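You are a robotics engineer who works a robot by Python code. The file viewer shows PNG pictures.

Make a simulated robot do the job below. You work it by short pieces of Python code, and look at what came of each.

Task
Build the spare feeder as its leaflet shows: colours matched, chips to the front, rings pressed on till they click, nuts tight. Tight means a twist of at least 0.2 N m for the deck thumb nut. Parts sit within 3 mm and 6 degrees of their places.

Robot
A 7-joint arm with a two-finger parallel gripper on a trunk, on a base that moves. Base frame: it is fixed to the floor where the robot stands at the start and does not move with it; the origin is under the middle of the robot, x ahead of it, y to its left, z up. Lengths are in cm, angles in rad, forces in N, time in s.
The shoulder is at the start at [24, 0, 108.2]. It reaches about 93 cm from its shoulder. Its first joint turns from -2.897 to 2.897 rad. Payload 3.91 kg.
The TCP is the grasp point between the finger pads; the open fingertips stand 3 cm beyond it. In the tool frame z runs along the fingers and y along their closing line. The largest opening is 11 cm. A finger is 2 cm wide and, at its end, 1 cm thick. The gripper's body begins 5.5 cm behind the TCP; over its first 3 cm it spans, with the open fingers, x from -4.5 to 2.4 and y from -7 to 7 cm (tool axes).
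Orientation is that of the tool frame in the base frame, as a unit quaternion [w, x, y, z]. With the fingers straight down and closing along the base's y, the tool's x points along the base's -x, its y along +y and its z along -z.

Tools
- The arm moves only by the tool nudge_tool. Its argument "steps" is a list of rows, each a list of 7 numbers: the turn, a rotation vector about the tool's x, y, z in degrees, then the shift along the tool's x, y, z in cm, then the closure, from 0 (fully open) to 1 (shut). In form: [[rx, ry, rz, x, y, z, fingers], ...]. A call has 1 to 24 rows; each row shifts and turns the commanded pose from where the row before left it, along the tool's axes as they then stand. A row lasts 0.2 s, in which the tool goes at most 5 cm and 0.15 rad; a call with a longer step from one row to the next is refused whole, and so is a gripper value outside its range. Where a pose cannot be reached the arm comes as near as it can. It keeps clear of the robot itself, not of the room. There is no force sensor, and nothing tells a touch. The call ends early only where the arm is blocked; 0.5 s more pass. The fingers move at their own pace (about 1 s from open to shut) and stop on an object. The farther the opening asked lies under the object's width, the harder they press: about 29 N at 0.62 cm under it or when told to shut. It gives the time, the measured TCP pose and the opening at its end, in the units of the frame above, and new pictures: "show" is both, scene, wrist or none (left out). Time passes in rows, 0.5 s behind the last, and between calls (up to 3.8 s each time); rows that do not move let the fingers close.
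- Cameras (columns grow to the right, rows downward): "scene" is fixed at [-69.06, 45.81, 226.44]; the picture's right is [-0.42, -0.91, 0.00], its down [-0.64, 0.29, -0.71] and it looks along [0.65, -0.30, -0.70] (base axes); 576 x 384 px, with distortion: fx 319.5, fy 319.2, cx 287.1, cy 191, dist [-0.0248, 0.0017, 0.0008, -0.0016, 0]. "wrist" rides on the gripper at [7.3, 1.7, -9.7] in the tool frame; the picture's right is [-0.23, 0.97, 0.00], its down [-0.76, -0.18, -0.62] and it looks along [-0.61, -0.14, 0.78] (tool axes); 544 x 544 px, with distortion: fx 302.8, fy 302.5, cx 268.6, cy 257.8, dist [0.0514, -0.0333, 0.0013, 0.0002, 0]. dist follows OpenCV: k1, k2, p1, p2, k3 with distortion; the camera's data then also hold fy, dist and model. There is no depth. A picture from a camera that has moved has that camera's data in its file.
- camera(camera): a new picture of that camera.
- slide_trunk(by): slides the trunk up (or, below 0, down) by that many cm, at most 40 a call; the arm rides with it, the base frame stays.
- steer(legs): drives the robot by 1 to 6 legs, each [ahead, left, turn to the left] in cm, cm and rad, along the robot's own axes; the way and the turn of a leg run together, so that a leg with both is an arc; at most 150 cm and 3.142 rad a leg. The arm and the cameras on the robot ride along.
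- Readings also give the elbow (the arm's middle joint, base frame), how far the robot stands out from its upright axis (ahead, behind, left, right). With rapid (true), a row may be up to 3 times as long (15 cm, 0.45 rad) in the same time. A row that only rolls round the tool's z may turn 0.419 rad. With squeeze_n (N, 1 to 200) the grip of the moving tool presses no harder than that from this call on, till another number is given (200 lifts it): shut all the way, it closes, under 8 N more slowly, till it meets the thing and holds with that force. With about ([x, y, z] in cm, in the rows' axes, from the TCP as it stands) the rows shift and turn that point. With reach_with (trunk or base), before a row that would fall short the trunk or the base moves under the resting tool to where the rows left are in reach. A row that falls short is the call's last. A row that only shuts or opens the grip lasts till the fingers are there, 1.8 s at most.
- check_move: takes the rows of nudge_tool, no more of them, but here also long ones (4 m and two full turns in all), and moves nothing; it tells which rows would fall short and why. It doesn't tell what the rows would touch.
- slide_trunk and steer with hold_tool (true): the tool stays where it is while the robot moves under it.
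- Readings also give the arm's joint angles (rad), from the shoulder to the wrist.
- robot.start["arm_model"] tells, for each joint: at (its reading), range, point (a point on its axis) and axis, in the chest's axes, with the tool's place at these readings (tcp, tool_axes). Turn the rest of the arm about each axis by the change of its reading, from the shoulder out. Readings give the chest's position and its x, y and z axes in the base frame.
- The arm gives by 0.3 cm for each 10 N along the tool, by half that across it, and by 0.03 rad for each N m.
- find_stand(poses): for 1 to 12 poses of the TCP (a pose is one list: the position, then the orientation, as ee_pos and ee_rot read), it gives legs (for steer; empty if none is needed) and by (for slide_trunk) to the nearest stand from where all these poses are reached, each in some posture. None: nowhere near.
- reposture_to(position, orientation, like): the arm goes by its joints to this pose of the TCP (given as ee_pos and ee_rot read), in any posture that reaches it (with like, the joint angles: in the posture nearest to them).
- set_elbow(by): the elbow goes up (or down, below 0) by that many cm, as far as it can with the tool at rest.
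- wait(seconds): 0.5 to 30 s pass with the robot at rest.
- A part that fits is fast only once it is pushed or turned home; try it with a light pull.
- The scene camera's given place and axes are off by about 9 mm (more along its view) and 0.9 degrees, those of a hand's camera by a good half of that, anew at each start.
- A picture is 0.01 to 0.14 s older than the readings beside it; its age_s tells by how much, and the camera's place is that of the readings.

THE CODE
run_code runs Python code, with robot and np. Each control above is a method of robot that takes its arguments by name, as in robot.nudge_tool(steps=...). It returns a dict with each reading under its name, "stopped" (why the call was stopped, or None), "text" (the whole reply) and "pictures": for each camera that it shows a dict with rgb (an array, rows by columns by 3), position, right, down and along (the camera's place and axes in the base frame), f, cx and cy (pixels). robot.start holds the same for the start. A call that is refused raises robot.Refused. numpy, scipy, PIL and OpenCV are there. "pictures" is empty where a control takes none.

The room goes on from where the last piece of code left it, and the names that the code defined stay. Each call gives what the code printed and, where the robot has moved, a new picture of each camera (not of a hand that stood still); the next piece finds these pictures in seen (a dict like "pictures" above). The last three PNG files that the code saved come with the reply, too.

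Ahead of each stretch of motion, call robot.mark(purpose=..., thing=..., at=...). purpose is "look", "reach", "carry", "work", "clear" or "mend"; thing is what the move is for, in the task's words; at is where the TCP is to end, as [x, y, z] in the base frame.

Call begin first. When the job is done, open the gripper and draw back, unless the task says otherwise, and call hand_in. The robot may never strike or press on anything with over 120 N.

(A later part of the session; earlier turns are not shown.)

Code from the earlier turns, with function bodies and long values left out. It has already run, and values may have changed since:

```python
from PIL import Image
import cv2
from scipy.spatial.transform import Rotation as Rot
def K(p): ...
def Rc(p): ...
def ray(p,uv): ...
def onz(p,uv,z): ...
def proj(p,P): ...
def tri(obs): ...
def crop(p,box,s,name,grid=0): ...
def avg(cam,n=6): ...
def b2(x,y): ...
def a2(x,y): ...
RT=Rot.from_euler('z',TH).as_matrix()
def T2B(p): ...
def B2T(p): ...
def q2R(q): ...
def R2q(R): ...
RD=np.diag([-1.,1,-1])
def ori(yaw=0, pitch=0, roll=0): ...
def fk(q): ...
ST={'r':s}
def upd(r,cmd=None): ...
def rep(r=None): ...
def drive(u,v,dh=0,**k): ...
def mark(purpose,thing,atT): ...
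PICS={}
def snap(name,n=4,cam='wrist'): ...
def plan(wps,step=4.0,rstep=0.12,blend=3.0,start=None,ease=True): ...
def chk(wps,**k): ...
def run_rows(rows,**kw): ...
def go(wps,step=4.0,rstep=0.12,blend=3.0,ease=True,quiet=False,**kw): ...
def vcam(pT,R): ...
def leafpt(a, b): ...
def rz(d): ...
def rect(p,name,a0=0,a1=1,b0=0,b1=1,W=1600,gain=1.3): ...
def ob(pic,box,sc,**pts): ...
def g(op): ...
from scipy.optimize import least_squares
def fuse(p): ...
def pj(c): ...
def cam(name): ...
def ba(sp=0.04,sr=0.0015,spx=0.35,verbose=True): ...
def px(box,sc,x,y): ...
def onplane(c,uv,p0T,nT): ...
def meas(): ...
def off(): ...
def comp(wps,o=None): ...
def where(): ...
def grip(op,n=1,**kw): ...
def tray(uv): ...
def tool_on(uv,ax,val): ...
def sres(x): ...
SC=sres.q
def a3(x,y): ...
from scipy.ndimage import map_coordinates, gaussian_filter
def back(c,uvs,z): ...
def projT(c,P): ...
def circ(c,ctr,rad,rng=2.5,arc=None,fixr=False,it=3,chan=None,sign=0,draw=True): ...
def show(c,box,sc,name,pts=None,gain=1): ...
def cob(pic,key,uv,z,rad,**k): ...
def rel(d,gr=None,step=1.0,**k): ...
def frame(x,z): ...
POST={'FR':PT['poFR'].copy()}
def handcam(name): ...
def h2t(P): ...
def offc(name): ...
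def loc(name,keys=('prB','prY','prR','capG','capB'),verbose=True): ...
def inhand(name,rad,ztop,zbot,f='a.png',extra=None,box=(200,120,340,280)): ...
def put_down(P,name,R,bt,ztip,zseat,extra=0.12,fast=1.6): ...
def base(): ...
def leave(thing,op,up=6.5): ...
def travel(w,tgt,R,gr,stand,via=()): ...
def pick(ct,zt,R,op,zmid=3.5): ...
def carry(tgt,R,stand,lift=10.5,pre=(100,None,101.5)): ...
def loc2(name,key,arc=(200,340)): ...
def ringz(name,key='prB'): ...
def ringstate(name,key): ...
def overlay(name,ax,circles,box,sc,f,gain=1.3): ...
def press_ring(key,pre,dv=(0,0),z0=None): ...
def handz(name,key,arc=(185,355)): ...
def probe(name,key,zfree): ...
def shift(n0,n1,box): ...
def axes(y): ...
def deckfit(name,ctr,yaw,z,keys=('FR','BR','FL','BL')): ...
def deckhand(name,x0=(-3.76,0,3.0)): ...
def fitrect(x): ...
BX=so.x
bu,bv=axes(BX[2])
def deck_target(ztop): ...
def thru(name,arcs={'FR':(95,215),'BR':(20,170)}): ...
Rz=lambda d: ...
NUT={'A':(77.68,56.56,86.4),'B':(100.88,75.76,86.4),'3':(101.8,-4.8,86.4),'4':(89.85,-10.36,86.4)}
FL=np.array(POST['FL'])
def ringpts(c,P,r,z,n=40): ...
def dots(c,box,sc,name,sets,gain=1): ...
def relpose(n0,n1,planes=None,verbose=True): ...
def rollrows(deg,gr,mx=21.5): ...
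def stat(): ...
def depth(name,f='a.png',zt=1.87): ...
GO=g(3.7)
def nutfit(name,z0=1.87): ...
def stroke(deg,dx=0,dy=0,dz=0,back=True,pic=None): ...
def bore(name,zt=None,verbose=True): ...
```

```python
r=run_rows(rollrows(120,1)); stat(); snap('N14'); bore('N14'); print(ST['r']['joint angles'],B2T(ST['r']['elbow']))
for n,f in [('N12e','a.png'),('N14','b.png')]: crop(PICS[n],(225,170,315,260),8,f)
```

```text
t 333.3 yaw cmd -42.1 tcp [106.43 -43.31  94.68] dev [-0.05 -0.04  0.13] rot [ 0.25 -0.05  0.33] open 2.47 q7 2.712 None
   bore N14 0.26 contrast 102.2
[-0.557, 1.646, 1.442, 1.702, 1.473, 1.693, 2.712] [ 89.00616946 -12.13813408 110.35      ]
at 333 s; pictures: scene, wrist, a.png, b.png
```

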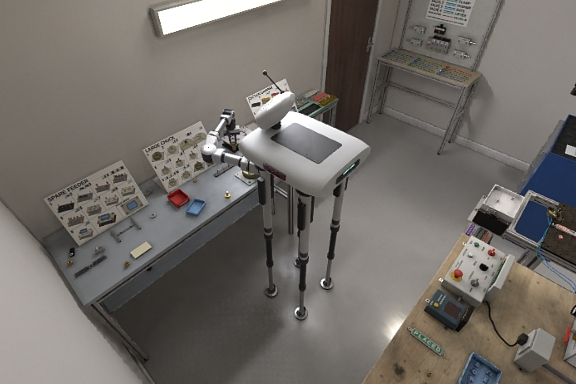

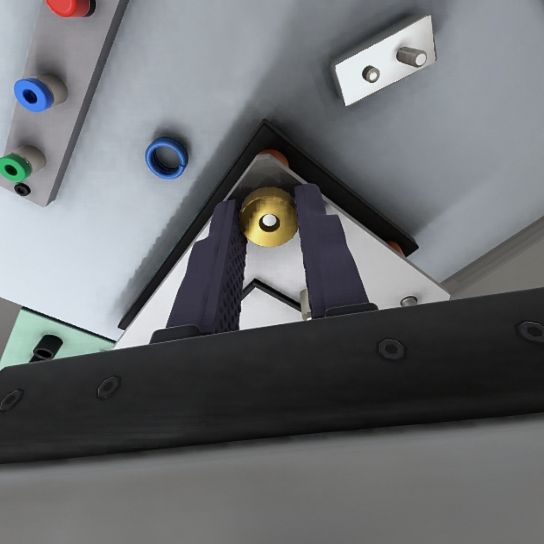

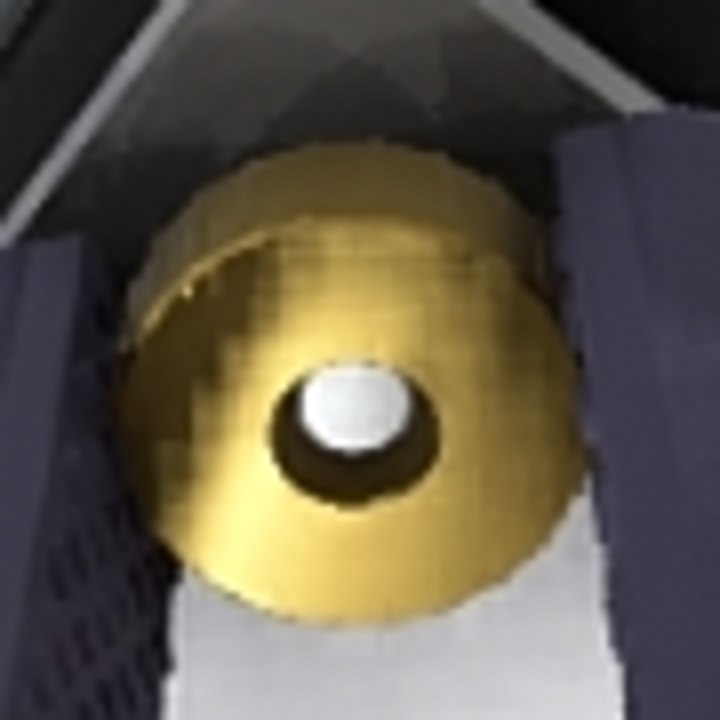

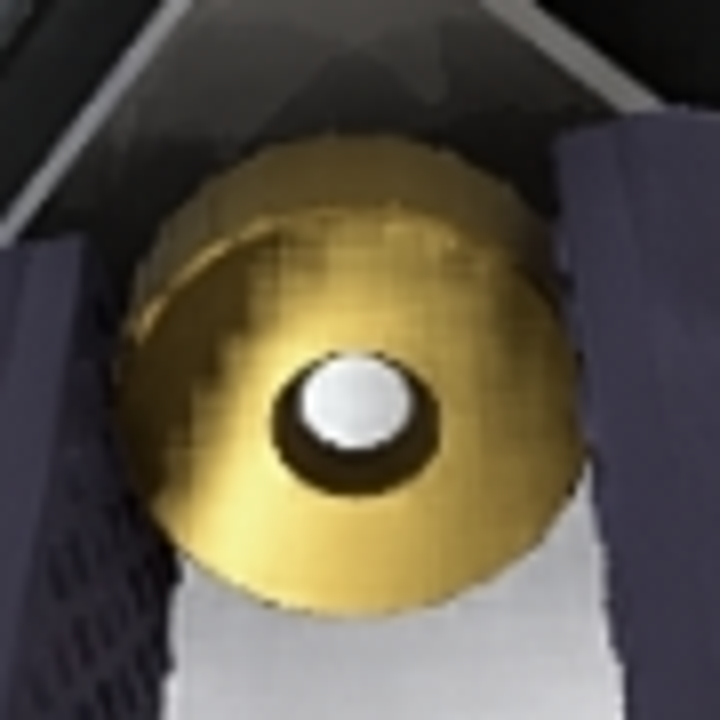

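```python
r=run_rows([[0,0,0,0,0,0,GO]]+rollrows(-180,GO)); stat(); snap('N15')
r=run_rows([[0,0,0,0,0,0,1]]+rollrows(90,1)); stat(); snap('N16'); bore('N16'); print(ST['r']['joint angles'],B2T(ST['r']['elbow']))
for n,f in [('N16','b.png')]: crop(PICS[n],(225,170,315,260),8,f)
```

```text
t 336.3 yaw cmd 137.9 tcp [106.46 -43.2   94.63] dev [-0.02  0.07  0.08] rot [-0.02 -0.23  0.02] open 3.65 q7 -0.408 None
t 338.6 yaw cmd 47.9 tcp [106.42 -43.21  94.73] dev [-0.06  0.07  0.18] rot [ 0.05 -0.25  0.21] open 2.48 q7 1.147 None
   bore N16 0.26 contrast 12.3
[-0.567, 1.688, 1.485, 1.71, 1.442, 1.637, 1.147] [ 88.87380837 -11.77237385 112.19      ]
at 339 s; pictures: scene, wrist, b.png
```

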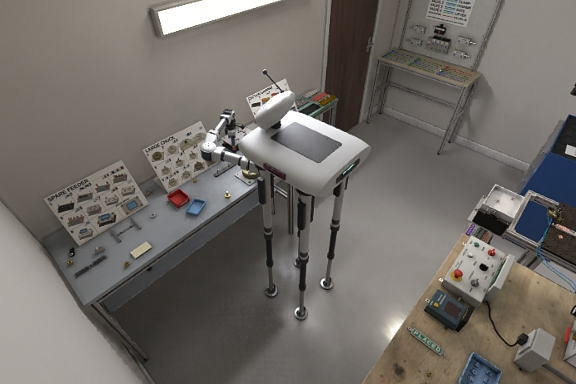

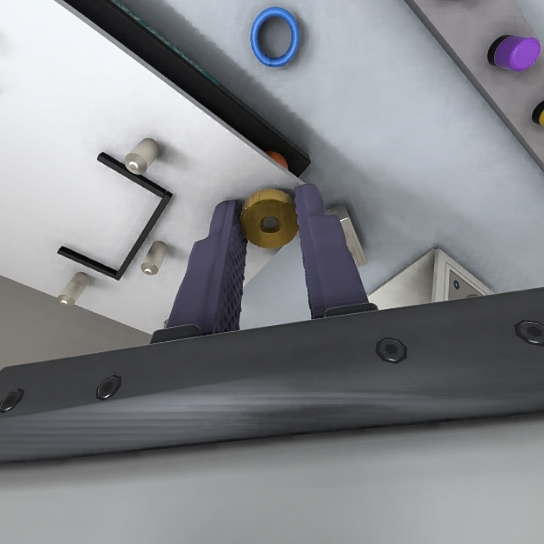

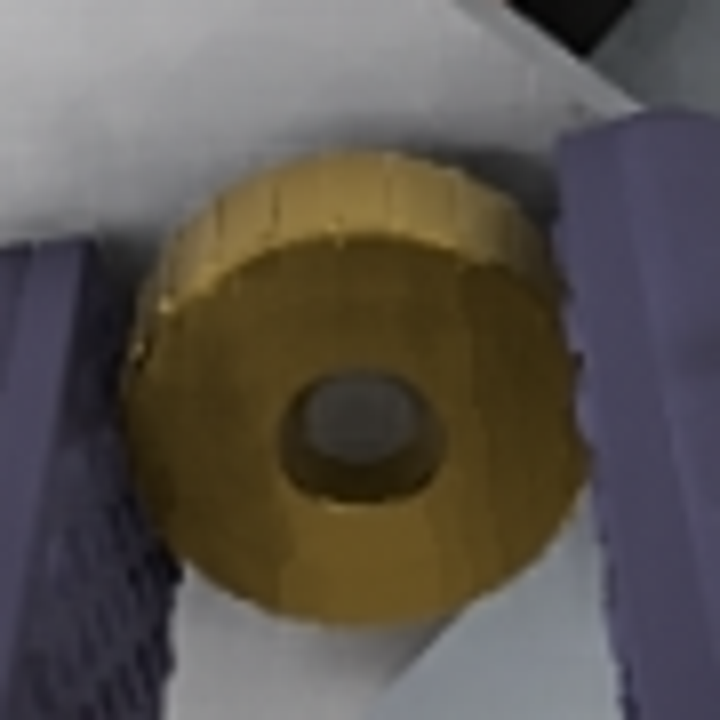

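```python
def unwrap(name,zt=None):
    h=handcam(name); z=zt or 1.85
    a,ra,qa=circ(h,[0,0,-z],1.27,rng=4,arc=(-70,70),fixr=True,draw=False)
    az=np.arctan2(*(h['position']@RT-a)[[1,0]]); U=np.radians(np.arange(-75,75.01,.25)); zz=np.linspace(-.15,1.15,53)
    img=h['rgb'].mean(2); out=[]
    for d in zz:
        uv=projT(h,np.c_[a[0]+1.295*np.cos(U+az),a[1]+1.295*np.sin(U+az),0*U-z-d]); out.append(map_coordinates(img,[uv[:,1],uv[:,0]],order=3))
    out=np.array(out); hp=out/gaussian_filter(out,(0,14))
    return hp
def strips(names,f='a.png'):
    W=np.vstack([np.r_[np.clip(128+(unwrap(n)-1)*900,0,255),np.zeros((4,601))] for n in names]); Image.fromarray(W.astype(np.uint8)).resize((1202,W.shape[0]*2)).save(f)
snap('N16',12)
r=run_rows(rollrows(37.5,1)); stat(); snap('N17',12); bore('N17')
strips(['N3','N4','N7','N8','N12e','N13','N14','N16','N17'])
crop(PICS['N17'],(225,170,315,260),8,'b.png')
```

```text
t 339.4 yaw cmd 10.4 tcp [106.44 -43.21  94.7 ] dev [-0.04  0.06  0.14] rot [ 0.08 -0.22  0.2 ] open 2.49 q7 1.799 None
   bore N17 0.27 contrast 15.4
at 339 s; pictures: scene, wrist, a.png, b.png
```

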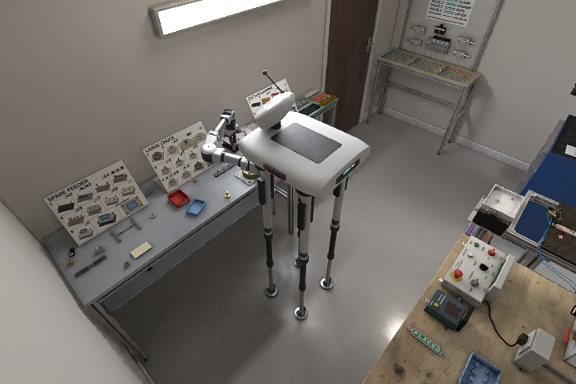

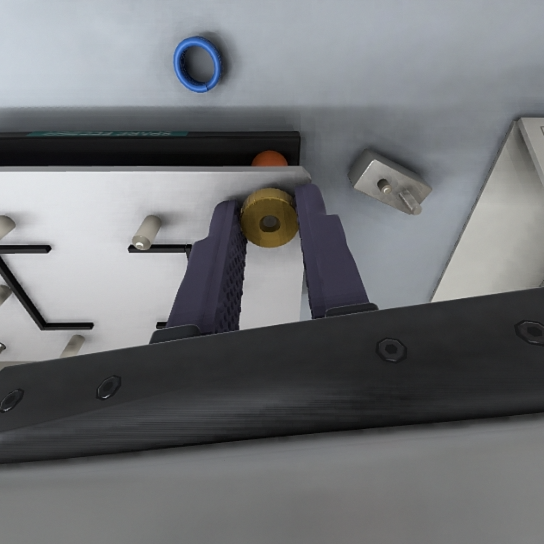

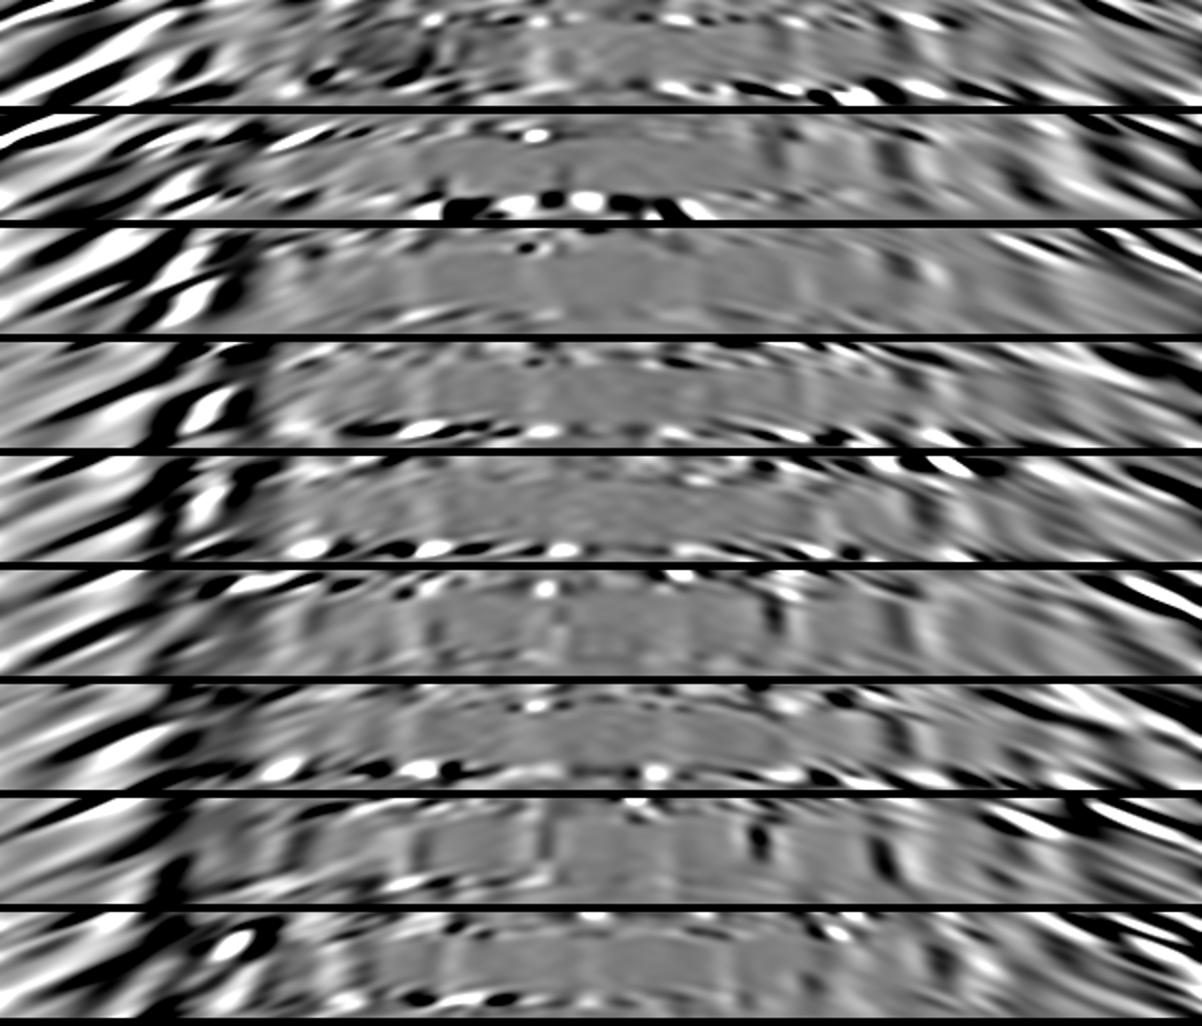

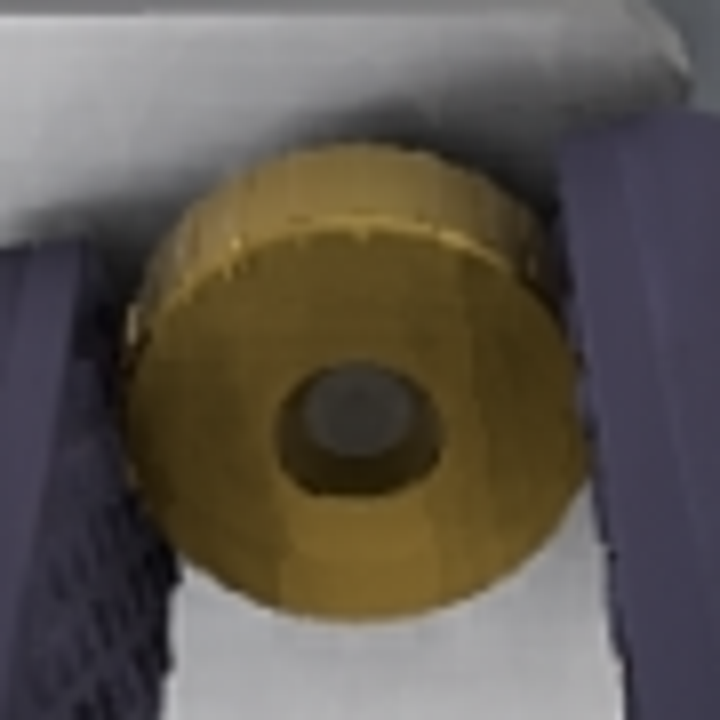

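```python
def scene_z(c,uv):
    """rough 3D points of pixels: deck top where the ray meets it, else the bench"""
    A=back(c,uv,91.38); d=A-np.r_[BX[:2],91.38]; on=(np.abs(d@bu)<7)&(np.abs(d@bv)<11)
    B=back(c,uv,86.0); return np.where(on[:,None],A,B)
def hmask(op):
    m=np.zeros((544,544),np.uint8); cv2.fillPoly(m,[np.array([[0,0],[543,0],[543,275],[0,355]])],255)
    w=int((op-2.5)*12)
    cv2.fillPoly(m,[np.array([[205-w,185],[240,172],[330+w,168],[355+w,210],[395+w,310],[140-w,350],[180-w,230]])],0); return m
def relp(n0,n1,verbose=True):
    c0=cam(n0); A,B=[cv2.GaussianBlur(PICS[n]['rgb'].mean(2).astype(np.float32),(0,0),.7) for n in (n0,n1)]
    m=hmask(max(PICS[n0]['open'],PICS[n1]['open'])); B=B*A[m>0].mean()/B[m>0].mean()
    A8,B8=[np.clip(x,0,255).astype(np.uint8) for x in (A,B)]
    p=cv2.goodFeaturesToTrack(A8,200,.02,6,mask=m); q,st,er=cv2.calcOpticalFlowPyrLK(A8,B8,p,None,winSize=(11,11),maxLevel=3,criteria=(3,50,1e-3))
    ok=st[:,0]>0; p=p[ok,0].astype(float); q=q[ok,0].astype(float); X=scene_z(c0,p)
    def f(x):
        c=dict(c0); dR=Rot.from_rotvec(RT@x[3:]).as_matrix(); c['position']=c0['fe']+RT@x[:3]+dR@(c0['position']-c0['fe'])
        for k in ('right','down','along'): c[k]=dR@c0[k]
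        return (projT(c,X)-q).ravel()
    so=least_squares(f,np.zeros(6),loss='cauchy',f_scale=.2)
    if verbose: print(n0,n1,'shift',so.x[:3].round(3),'turn',np.degrees(so.x[3:]).round(3),len(p),np.median(np.abs(so.fun)).round(2))
    return so.x
for n in ['N10e','N11e','N14']: relp('N12e',n)
for n in ['N6','N9','N10','N11']: relp('N12',n)
relp('N12e','N8')
```

```text
N12e N10e shift [-0.051  0.046  0.269] turn [-0.053 -0.034 -0.133] 71 0.12
N12e N11e shift [-0.009  0.006  0.052] turn [ 0.075  0.031 -0.105] 71 0.06
N12e N14 shift [-0.002 -0.001  0.059] turn [0.14  0.234 0.511] 71 0.09
N12 N6 shift [ 0.005 -0.036  0.525] turn [0.301 0.071 0.098] 48 0.23
N12 N9 shift [ 0.083 -0.011  0.296] turn [-0.007 -0.198  0.229] 48 0.13
N12 N10 shift [-0.03  -0.037  0.213] turn [ 0.04  -0.148 -0.033] 48 0.11
N12 N11 shift [ 0.025 -0.075  0.078] turn [ 0.082 -0.322 -0.04 ] 48 0.11
N12e N8 shift [-0.035  0.     0.457] turn [ 0.151 -0.023  1.684] 71 0.21
at 339 s; pictures: none, as the robot has not moved
```

```python
SUP=[]
def suplog(pr=True):
    r=ST['r']; e,R_=meas(); eT=B2T(e); b=base(); so=r['stands out']; y=Rot.from_matrix(RT.T@R_@RD).as_euler('ZYX',degrees=True)[0]
    a=so[0]-(eT[0]-b[0]); rr=so[3]-(b[1]-eT[1]) if so[3]>34.05 else None
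    SUP.append((round(y,1),r['opening'],round(a,2),rr if rr is None else round(rr,2)))
    if pr: print('   support',SUP[-1])
suplog()
p=B2T(ST['p']); mark('clear','deck thumb nut',p+[0,0,5]); grip(4.4); snap('N18'); relp('N17','N18'); bore('N18'); suplog()
N3=np.array(NUT['3']); R=ori(-2)
mark('reach','deck thumb nut',(N3[0],N3[1],88.25))
wp=[(p+[0,0,5],ST['R'],g(4.4),3),((99.5,-33,100.5),ori(5),g(4.6)),((99.8,-9,97),R,g(4.6)),((N3[0],N3[1],92.6),R,g(4.6),3)]
r=go(wp,step=4.6,rstep=.14,blend=4); where(); suplog()
snap('O1'); c=cam('O1')
ct,rr,q=circ(c,N3,1.27,rng=7); print(ct,rr,q)
h,rh,q=circ(c,ct,.45,rng=3); print(h,rh,q)
uv=projT(c,ct)[0]; show(c,(int(uv[0])-50,int(uv[1])-50,int(uv[0])+50,int(uv[1])+50),7,'a.png')
```

```text
support (np.float64(10.6), 2.49, np.float64(4.82), None)
   grip 4.41 t 339.9
N17 N18 shift [-0.003 -0.017  0.001] turn [ 0.032 -0.031 -0.161] 73 0.09
   bore N18 0.27 contrast 14.4
   support (np.float64(10.5), 4.41, np.float64(4.83), None)
t 343.0 tcpT [101.91  -4.75  92.56] ypr [-2.16  0.32 -0.18] open 4.6 stop None
   q [-1.363, 1.574, 1.454, 1.773, 1.541, 1.681, 2.765] elbowT [ 67.6   6.6 108.8] baseT [ 32.7 -27.7] -0.001 chest z 108.38
   err T [ 0.11  0.05 -0.04] rot [-0.19 -0.31 -0.16]
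   fused [101.87  -4.76  92.6 ] [-2.18  0.27 -0.19]
   support (np.float64(-2.2), 4.6, np.float64(4.59), None)
[101.7659162   -4.83227289  86.4       ] 1.2898453485372823 (91, 0.013)
[101.81651579  -4.82426738  86.4       ] 0.4579118926919797 (120, 0.005)
at 343 s; pictures: scene, wrist, a.png
```

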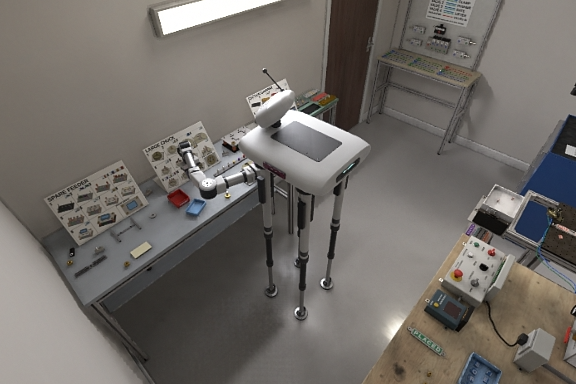

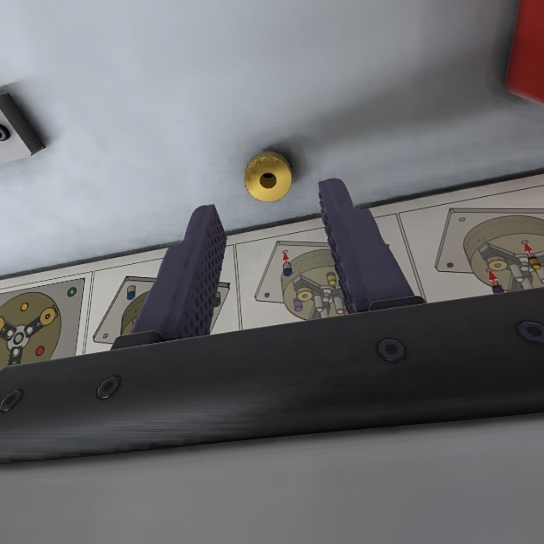

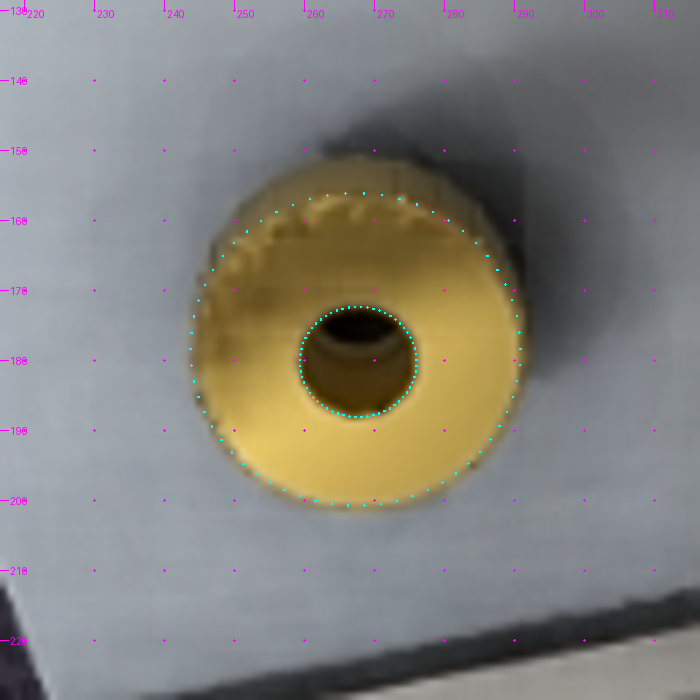

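```python
c3=np.array([101.815,-4.825]); R=ori(-2)
r=go(comp([([c3[0],c3[1],89.8],R,g(4.2)),([c3[0],c3[1],88.22],R,g(4.0),1.0)],offc('O1')),step=1.8); e,_=where()
snap('O2'); t=nutfit('O2')
def holefit(name,z=1.87):
    h=handcam(name); a,ra,qa=circ(h,[0,0,-z],.455,rng=5,draw=False); print('   hole (tool)',h2t(a).round(3),round(ra,3),qa); return h2t(a)
t=holefit('O2')
if np.hypot(t[0],t[1])<.12:
    grip(0); snap('O3'); a,b=inhand('O3',1.27,1.87,2.87); holefit('O3')
# the wall behind the feeder, as earlier pictures show it
for n,f in [('N13','b.png'),('N16','c.png')]: crop(dict(rgb=PICS[n]['rgb']*1.4),(0,170,260,380),4,f,20)
```

```text
t 345.0 tcpT [101.78  -4.82  88.22] ypr [-1.8  -0.11  0.02] open 4.01 stop None
   q [-1.365, 1.527, 1.525, 1.784, 1.606, 1.628, 2.756] elbowT [ 67.6   6.5 107. ] baseT [ 32.7 -27.7] -0.001 chest z 108.37
   err T [0.03 0.05 0.  ] rot [-0.18 -0.16  0.02]
   fused [101.72  -4.91  88.23] [-1.79 -0.16  0.13]
   nut top (tool) [-0.016  0.038  1.791] 1.27 (90, 0.009)
   hole (tool) [-0.052  0.03   1.87 ] 0.464 (92, 0.013)
   grip 2.42 t 345.8
   in hand top [-0.07 -0.01  1.87] (110, 0.008) bottom [-0.06 -0.01  2.87] (111, 0.011)
   hole (tool) [-0.056 -0.009  1.87 ] 0.461 (79, 0.011)
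at 346 s; pictures: scene, wrist, a.png, b.png, c.png
```

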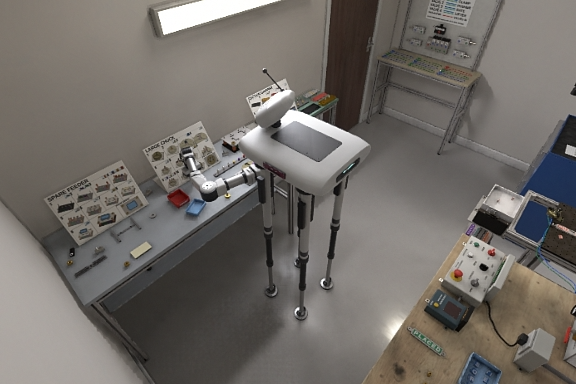

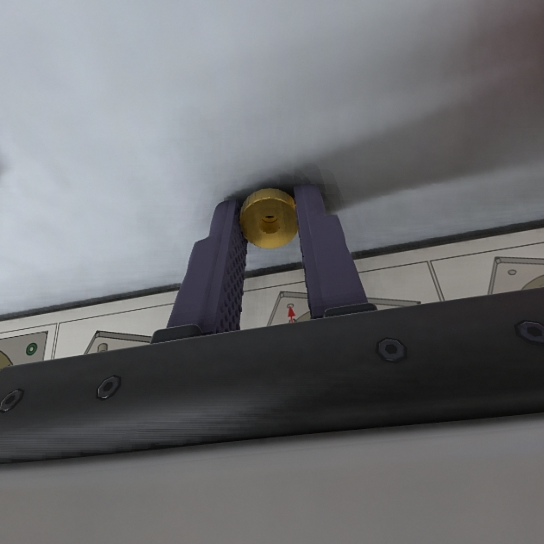

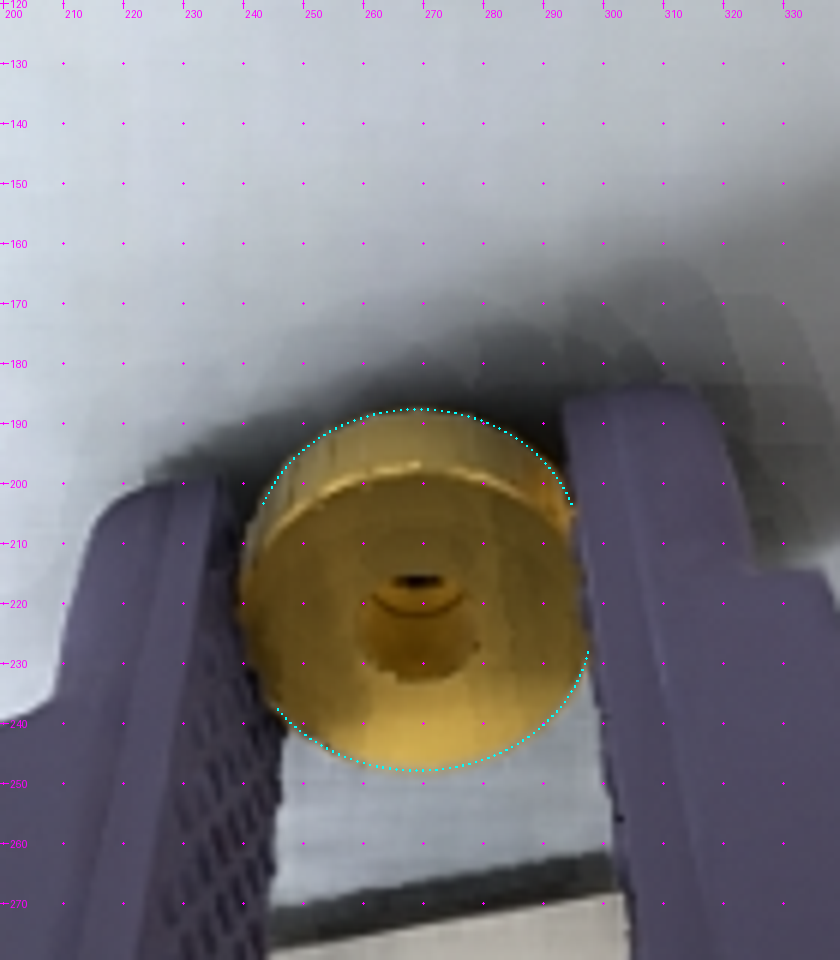

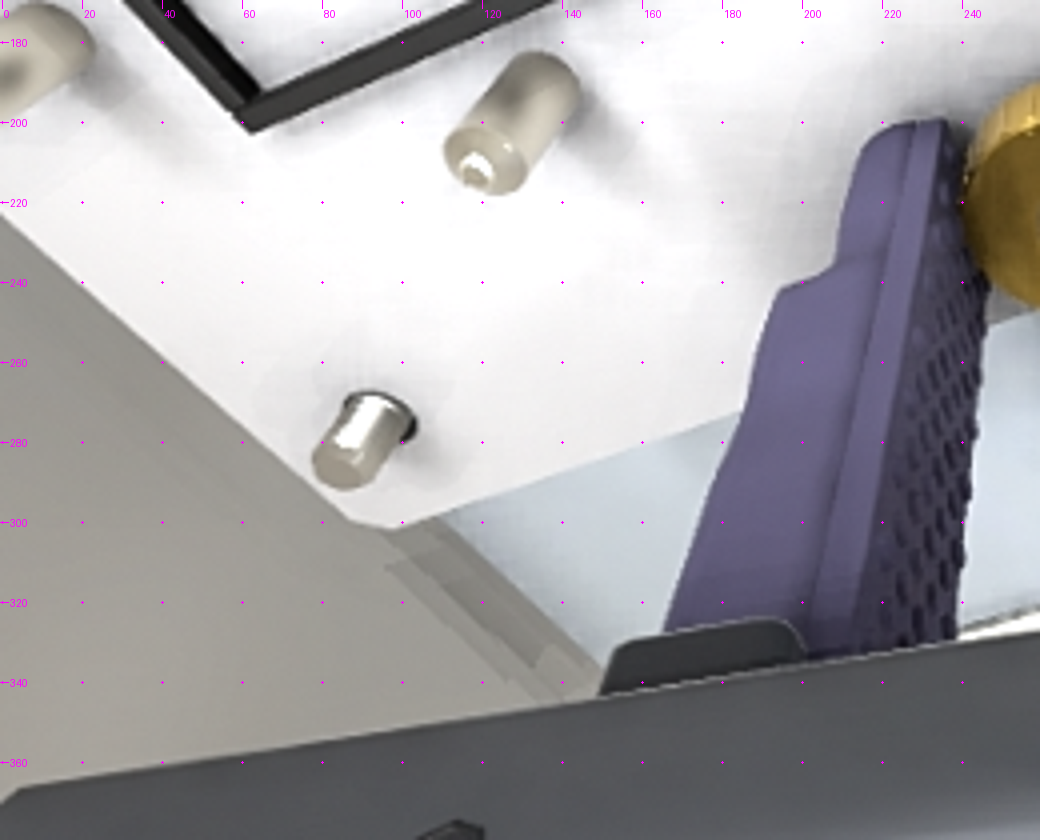

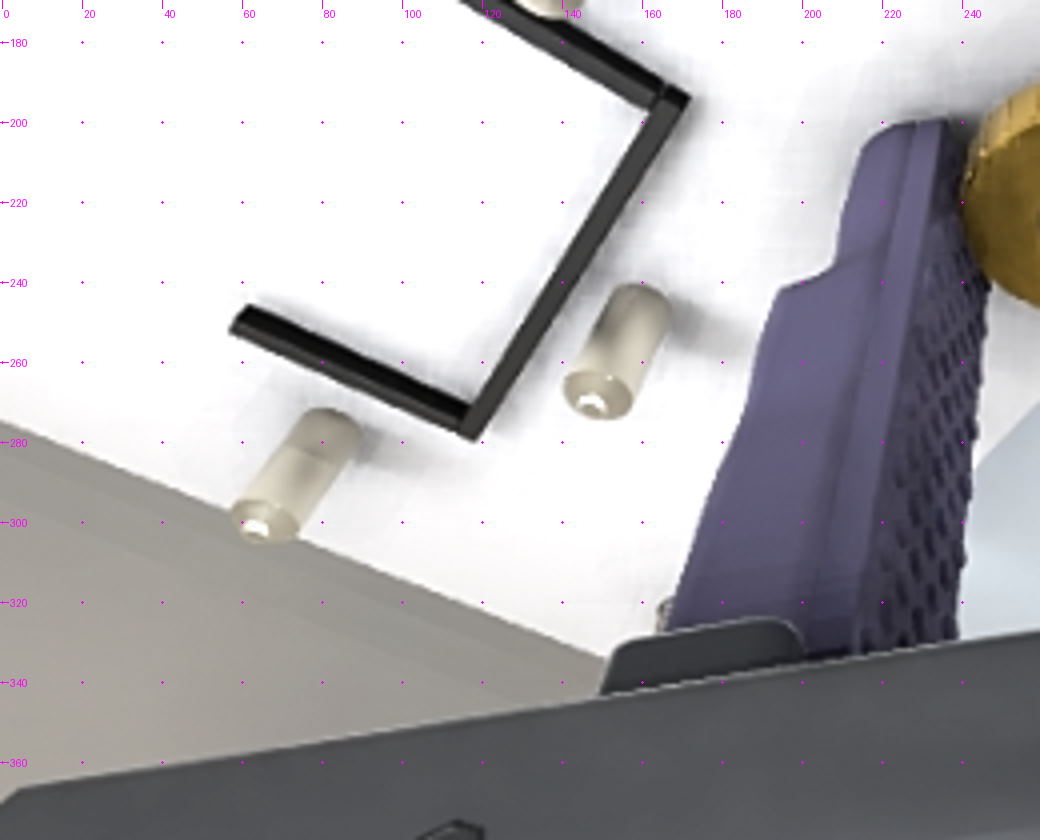

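```python
C0=np.array([130,83.5,88.]); L=[]
for n in PICS:
    try: c=cam(n)
    except Exception: continue
    for z in (80,88,100):
        P_=np.r_[C0[:2],z]
        if (T2B(P_)-c['position'])@c['along']<5: continue
        uv=projT(c,P_)[0]
        if 5<uv[0]<539 and 5<uv[1]<355-0.14*uv[0]: L.append((n,z,uv.round(0),B2T(c['position']).round(0)))
for l in L: print(l)
W=Image.new('RGB',(1400,700))
for i,(n,box) in enumerate([('L1',(444,0,544,230)),('V2',(380,200,500,320))]):
    crop(dict(rgb=PICS[n]['rgb']*1.8),box,3 if i==0 else 5.8,'a.png',20); W.paste(Image.open('a.png'),(400*i,0))
W.save('a.png')
q=avg('scene',8); crop(dict(rgb=q['rgb']*1.4),(0,140,130,300),6,'b.png',20)
```

```text
('L1', 88, array([528.,  58.]), array([ 84.,  47., 111.]))
('L1', 100, array([521., 146.]), array([ 84.,  47., 111.]))
('V2', 80, array([433., 274.]), array([ 77.,  62., 114.]))
('V3', 80, array([ 31., 331.]), array([ 89.,  58., 107.]))
('V6', 80, array([109., 335.]), array([ 92.,  49., 113.]))
('V8', 80, array([ 17., 282.]), array([ 90.,  65., 111.]))
at 346 s; pictures: a.png, b.png
```

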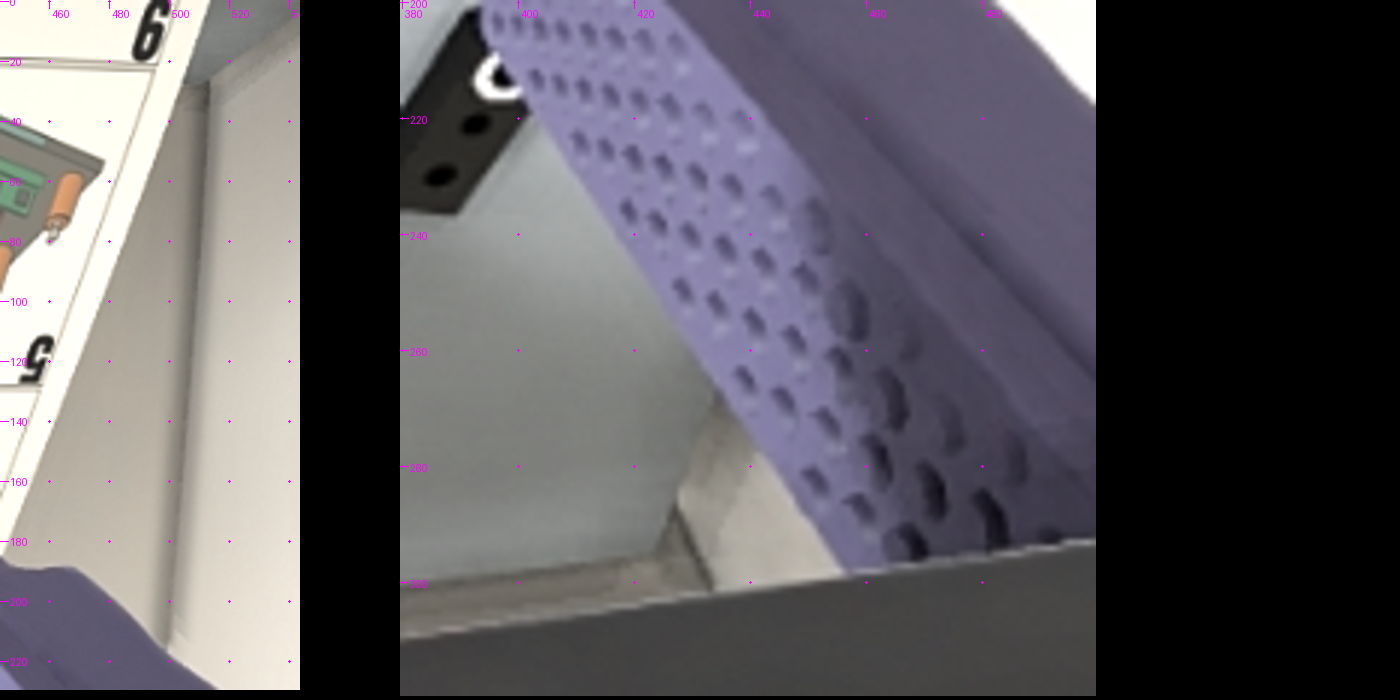

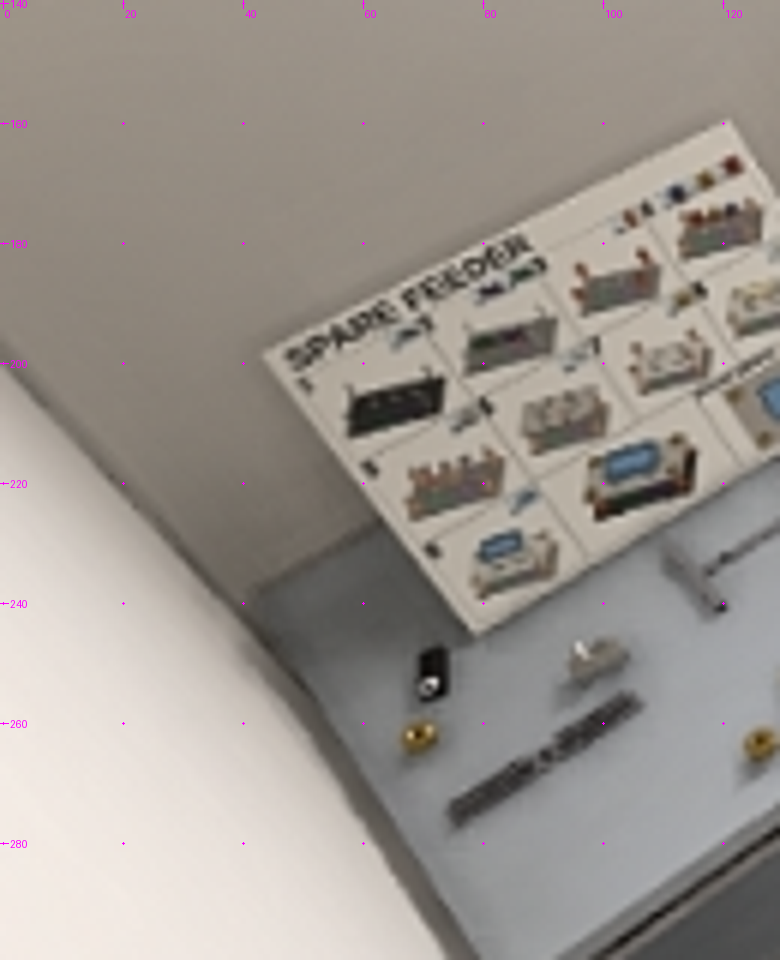

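```python
def azline(c,uvs):
    o=B2T(c['position']); out=[]
    for uv in uvs:
        d=RT.T@ray(c,np.array(uv,float)); out.append(np.degrees(np.arctan2(d[1],d[0])))
    return o,np.round(out,2)
l1=azline(cam('L1'),[(444+207/3,110/3),(444+192/3,330/3),(444+168/3,600/3)]); v2=azline(cam('V2'),[(380+(678-400)/5.8,200+515/5.8),(380+(712-400)/5.8,200+585/5.8)])
print(l1,v2)
try:
    sc=azline(SC,[(1,198),(20,218),(36,236)]); print(sc)
except Exception as e: print(e, type(SC))
def inter(a,b):
    (o1,a1),(o2,a2)=a,b; d1=np.array([np.cos(np.radians(a1.mean())),np.sin(np.radians(a1.mean()))]); d2=np.array([np.cos(np.radians(a2.mean())),np.sin(np.radians(a2.mean()))])
    t=np.linalg.solve(np.c_[d1,-d2],(o2-o1)[:2]); return o1[:2]+t[0]*d1
print('corner',inter(l1,v2),inter(l1,sc))
print('bench back edge',back(cam('V2'),[(380,200+585/5.8),(380+(650-400)/5.8,200+552/5.8)],85),back(cam('L1'),[(444+200/3,85/3)],85))
print('near feeder',back(cam('N13'),[(108,299),(148,336)],85),back(cam('N4'),[(536,106),(446,300)],85))
```

```text
(array([ 84.15746979,  47.00452658, 110.87315188]), array([36.72, 36.71, 36.67])) (array([ 77.15671529,  61.7409868 , 113.74166027]), array([20.49, 20.53]))
(array([-43.58134261,  69.40948515, 225.96420108]), array([3.78, 3.69, 3.73]))
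corner [130.9003626   81.84560511] [129.35512391  80.69381969]
bench back edge [[128.41916269  72.3140122   85.        ]
 [128.53462669  79.72184846  85.        ]] [[128.55211344  79.73130736  85.        ]]
near feeder [[124.74220335 -37.62591484  85.        ]
 [124.95309948 -31.8521423   85.        ]] [[124.07123262 -42.35664535  85.        ]
 [123.19135489 -60.69051871  85.        ]]
at 346 s; pictures: none, as the robot has not moved
```

```python
BL=np.array(POST['BL']); R=ori(135); p=B2T(ST['p'])
wp=[(p+[0,0,3],ori(-2),1,3),((99.5,-10,98.5),ori(8),1),((100.5,-38,100),ori(75),1),((115,-43.4,99.6),ori(130),1),((BL[0],BL[1],97.6),R,1,2)]
rows,_=plan(wp,4.6,.14,5); print(len(rows), robot.check_move(steps=rows[:24])['text'])
mark('carry','deck thumb nut',(BL[0],BL[1],95.2))
r=go(wp,step=4.6,rstep=.14,blend=5); where(); suplog()
snap('O4'); c=cam('O4'); a,b=inhand('O4',1.27,1.87,2.87,f='b.png')
def postview(name,P,f='a.png'):
    c=cam(name); uv=projT(c,np.r_[P[:2],92])[0].astype(int)
    dots(c,(uv[0]-22,uv[1]-22,uv[0]+22,uv[1]+22),18,f,[(ringpts(c,P,.4,91.38),(0,255,255)),(ringpts(c,P,.4,92.48),(255,0,0)),(ringpts(c,P,.3,92.58),(255,255,0))])
    az=np.degrees(np.arctan2(*(B2T(c['position'])-np.r_[P[:2],0])[[1,0]]))
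    print('   deck hole',circ(c,np.r_[P[:2],91.38],.48,rng=3,arc=(az-80,az+80),draw=False,fixr=True))
postview('O4',BL)
print('FL nut',circ(c,np.r_[FL[:2],92.8],1.27,rng=4,draw=False),circ(c,np.r_[FL[:2],92.8],.455,rng=3,draw=False))
```

```text
21 every row is in reach
t 350.5 tcpT [116.6  -43.58  97.73] ypr [135.32   0.27  -0.18] open 2.41 stop None
   q [-0.363, 1.869, 1.719, 1.234, 1.243, 1.536, -0.063] elbowT [ 90.4 -18.8 118.4] baseT [ 32.7 -27.7] -0.001 chest z 108.33
   err T [-0.14  0.02  0.13] rot [0.32 0.06 0.32]
   fused [116.6  -43.52  97.73] [135.25   0.22  -0.15]
   support (np.float64(135.3), 2.41, np.float64(6.26), None)
   in hand top [-0.08 -0.    1.87] (113, 0.008) bottom [-0.07 -0.    2.87] (96, 0.012)
   deck hole (array([116.70995934, -43.46067917,  91.38      ]), 0.48, (120, 0.001))
FL nut (array([106.32137095, -43.15321936,  92.8       ]), np.float64(1.3140736740990444), (76, 0.013)) (array([106.26324725, -43.14309334,  92.8       ]), np.float64(0.4469975907780606), (109, 0.008))
at 351 s; pictures: scene, wrist, b.png, a.png
```

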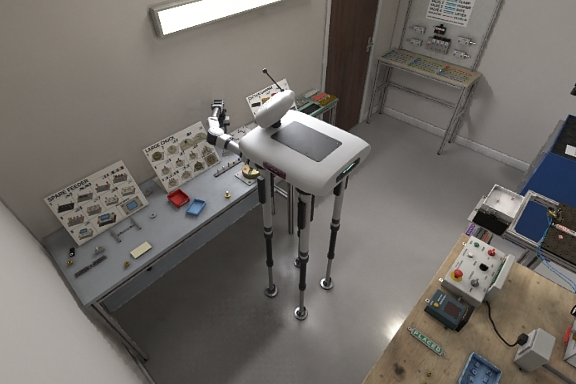

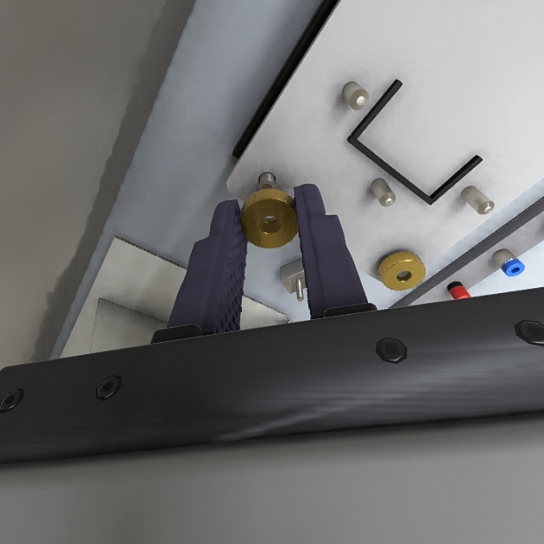

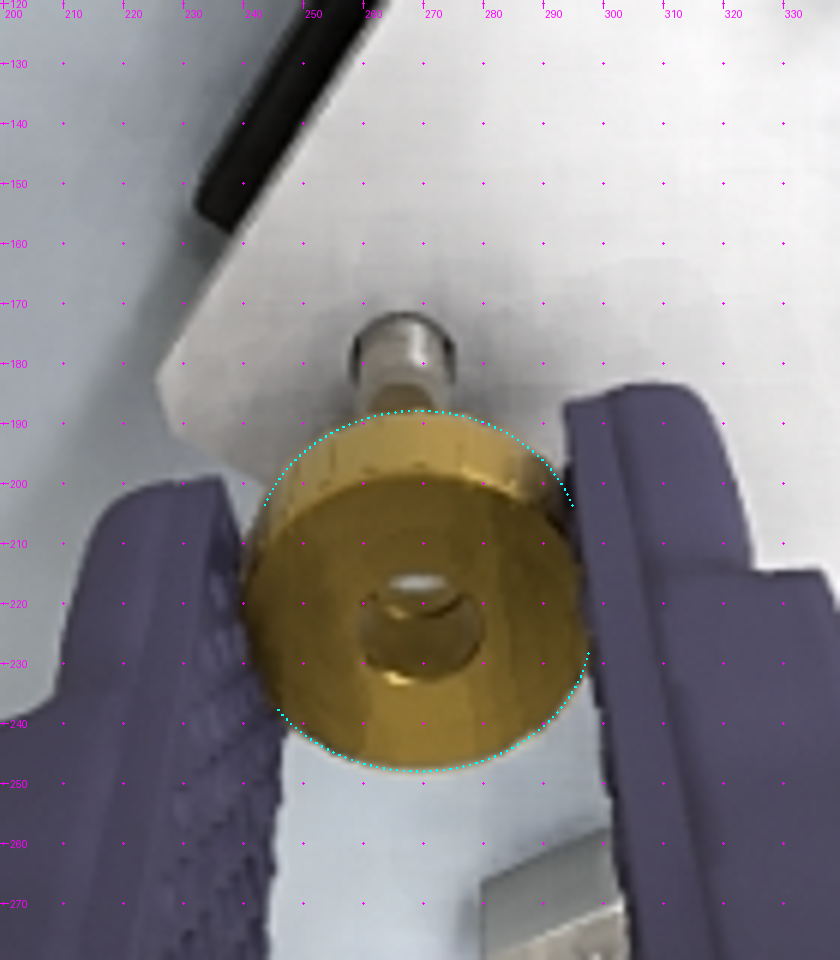

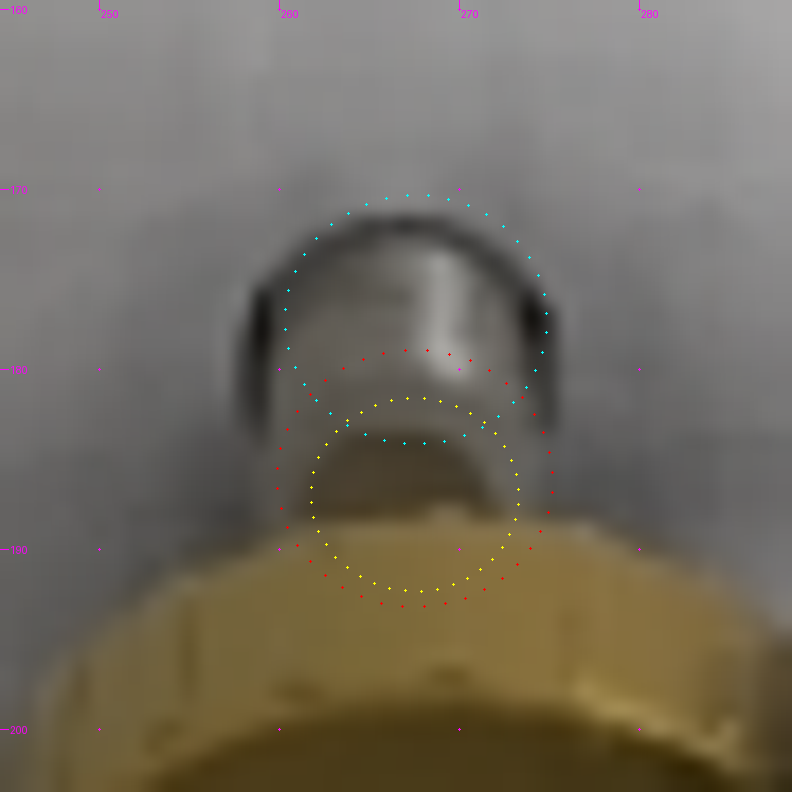

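```python
def posttop(name,P):
    c=cam(name); az=np.degrees(np.arctan2(*(B2T(c['position'])-np.r_[P[:2],0])[[1,0]]))
    a=circ(c,np.r_[P[:2],92.58],.3,rng=2,arc=(az-60,az+60),draw=False,fixr=True); print('   post top',a); return a[0]
P=posttop('O4',np.array([116.70,-43.47]))[:2]; P=(P+[116.71,-43.46])/2; print(P)
R=ori(145); o=offc('O4'); d=(RT.T@R@np.array([-.07,0,0]))[:2]
Q=P-d
r=go(comp([((Q[0],Q[1],96.3),R,1,.6),((Q[0],Q[1],95.55),R,1,.3),((P[0],P[1],95.05),R,1,.3)],o),blend=0,ease=False); stat(); suplog()
snap('O5'); bore('O5'); a,b=inhand('O5',1.27,1.87,2.87,f='a.png'); c=cam('O5')
print('FL nut',circ(c,np.r_[FL[:2],92.8],.455,rng=4,draw=False)); depth('O5','b.png')
```

```text
post top (array([116.73921603, -43.49505902,  92.58      ]), 0.3, (120, 0.005))
[116.72460802 -43.47752951]
t 352.3 tcpT [116.88 -43.57  95.1 ] ypr [ 1.4469e+02 -2.2000e-01 -1.4000e-01] open 2.42 stop None
   q [-0.367, 1.843, 1.752, 1.251, 1.257, 1.487, -0.236] elbowT [ 90.5 -18.7 117.4] baseT [ 32.7 -27.7] -0.001 chest z 108.33
   err T [ 0.01 -0.01  0.18] rot [ 0.24 -0.21 -0.06]
t 352.3 yaw cmd 144.7 tcp [116.78 -43.57  95.09] dev [-0.09 -0.01  0.17] rot [ 0.21 -0.12 -0.02] open 2.42 q7 -0.236 None
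   support (np.float64(144.7), 2.42, np.float64(7.37), None)
   bore O5 0.96 contrast 2.0
   in hand top [-0.08 -0.01  1.87] (109, 0.009) bottom [-0.06 -0.01  2.87] (100, 0.012)
FL nut (array([106.21899823, -43.03037514,  92.8       ]), np.float64(0.41846530575306295), (55, 0.027))
at 352 s; pictures: scene, wrist, a.png, b.png
```

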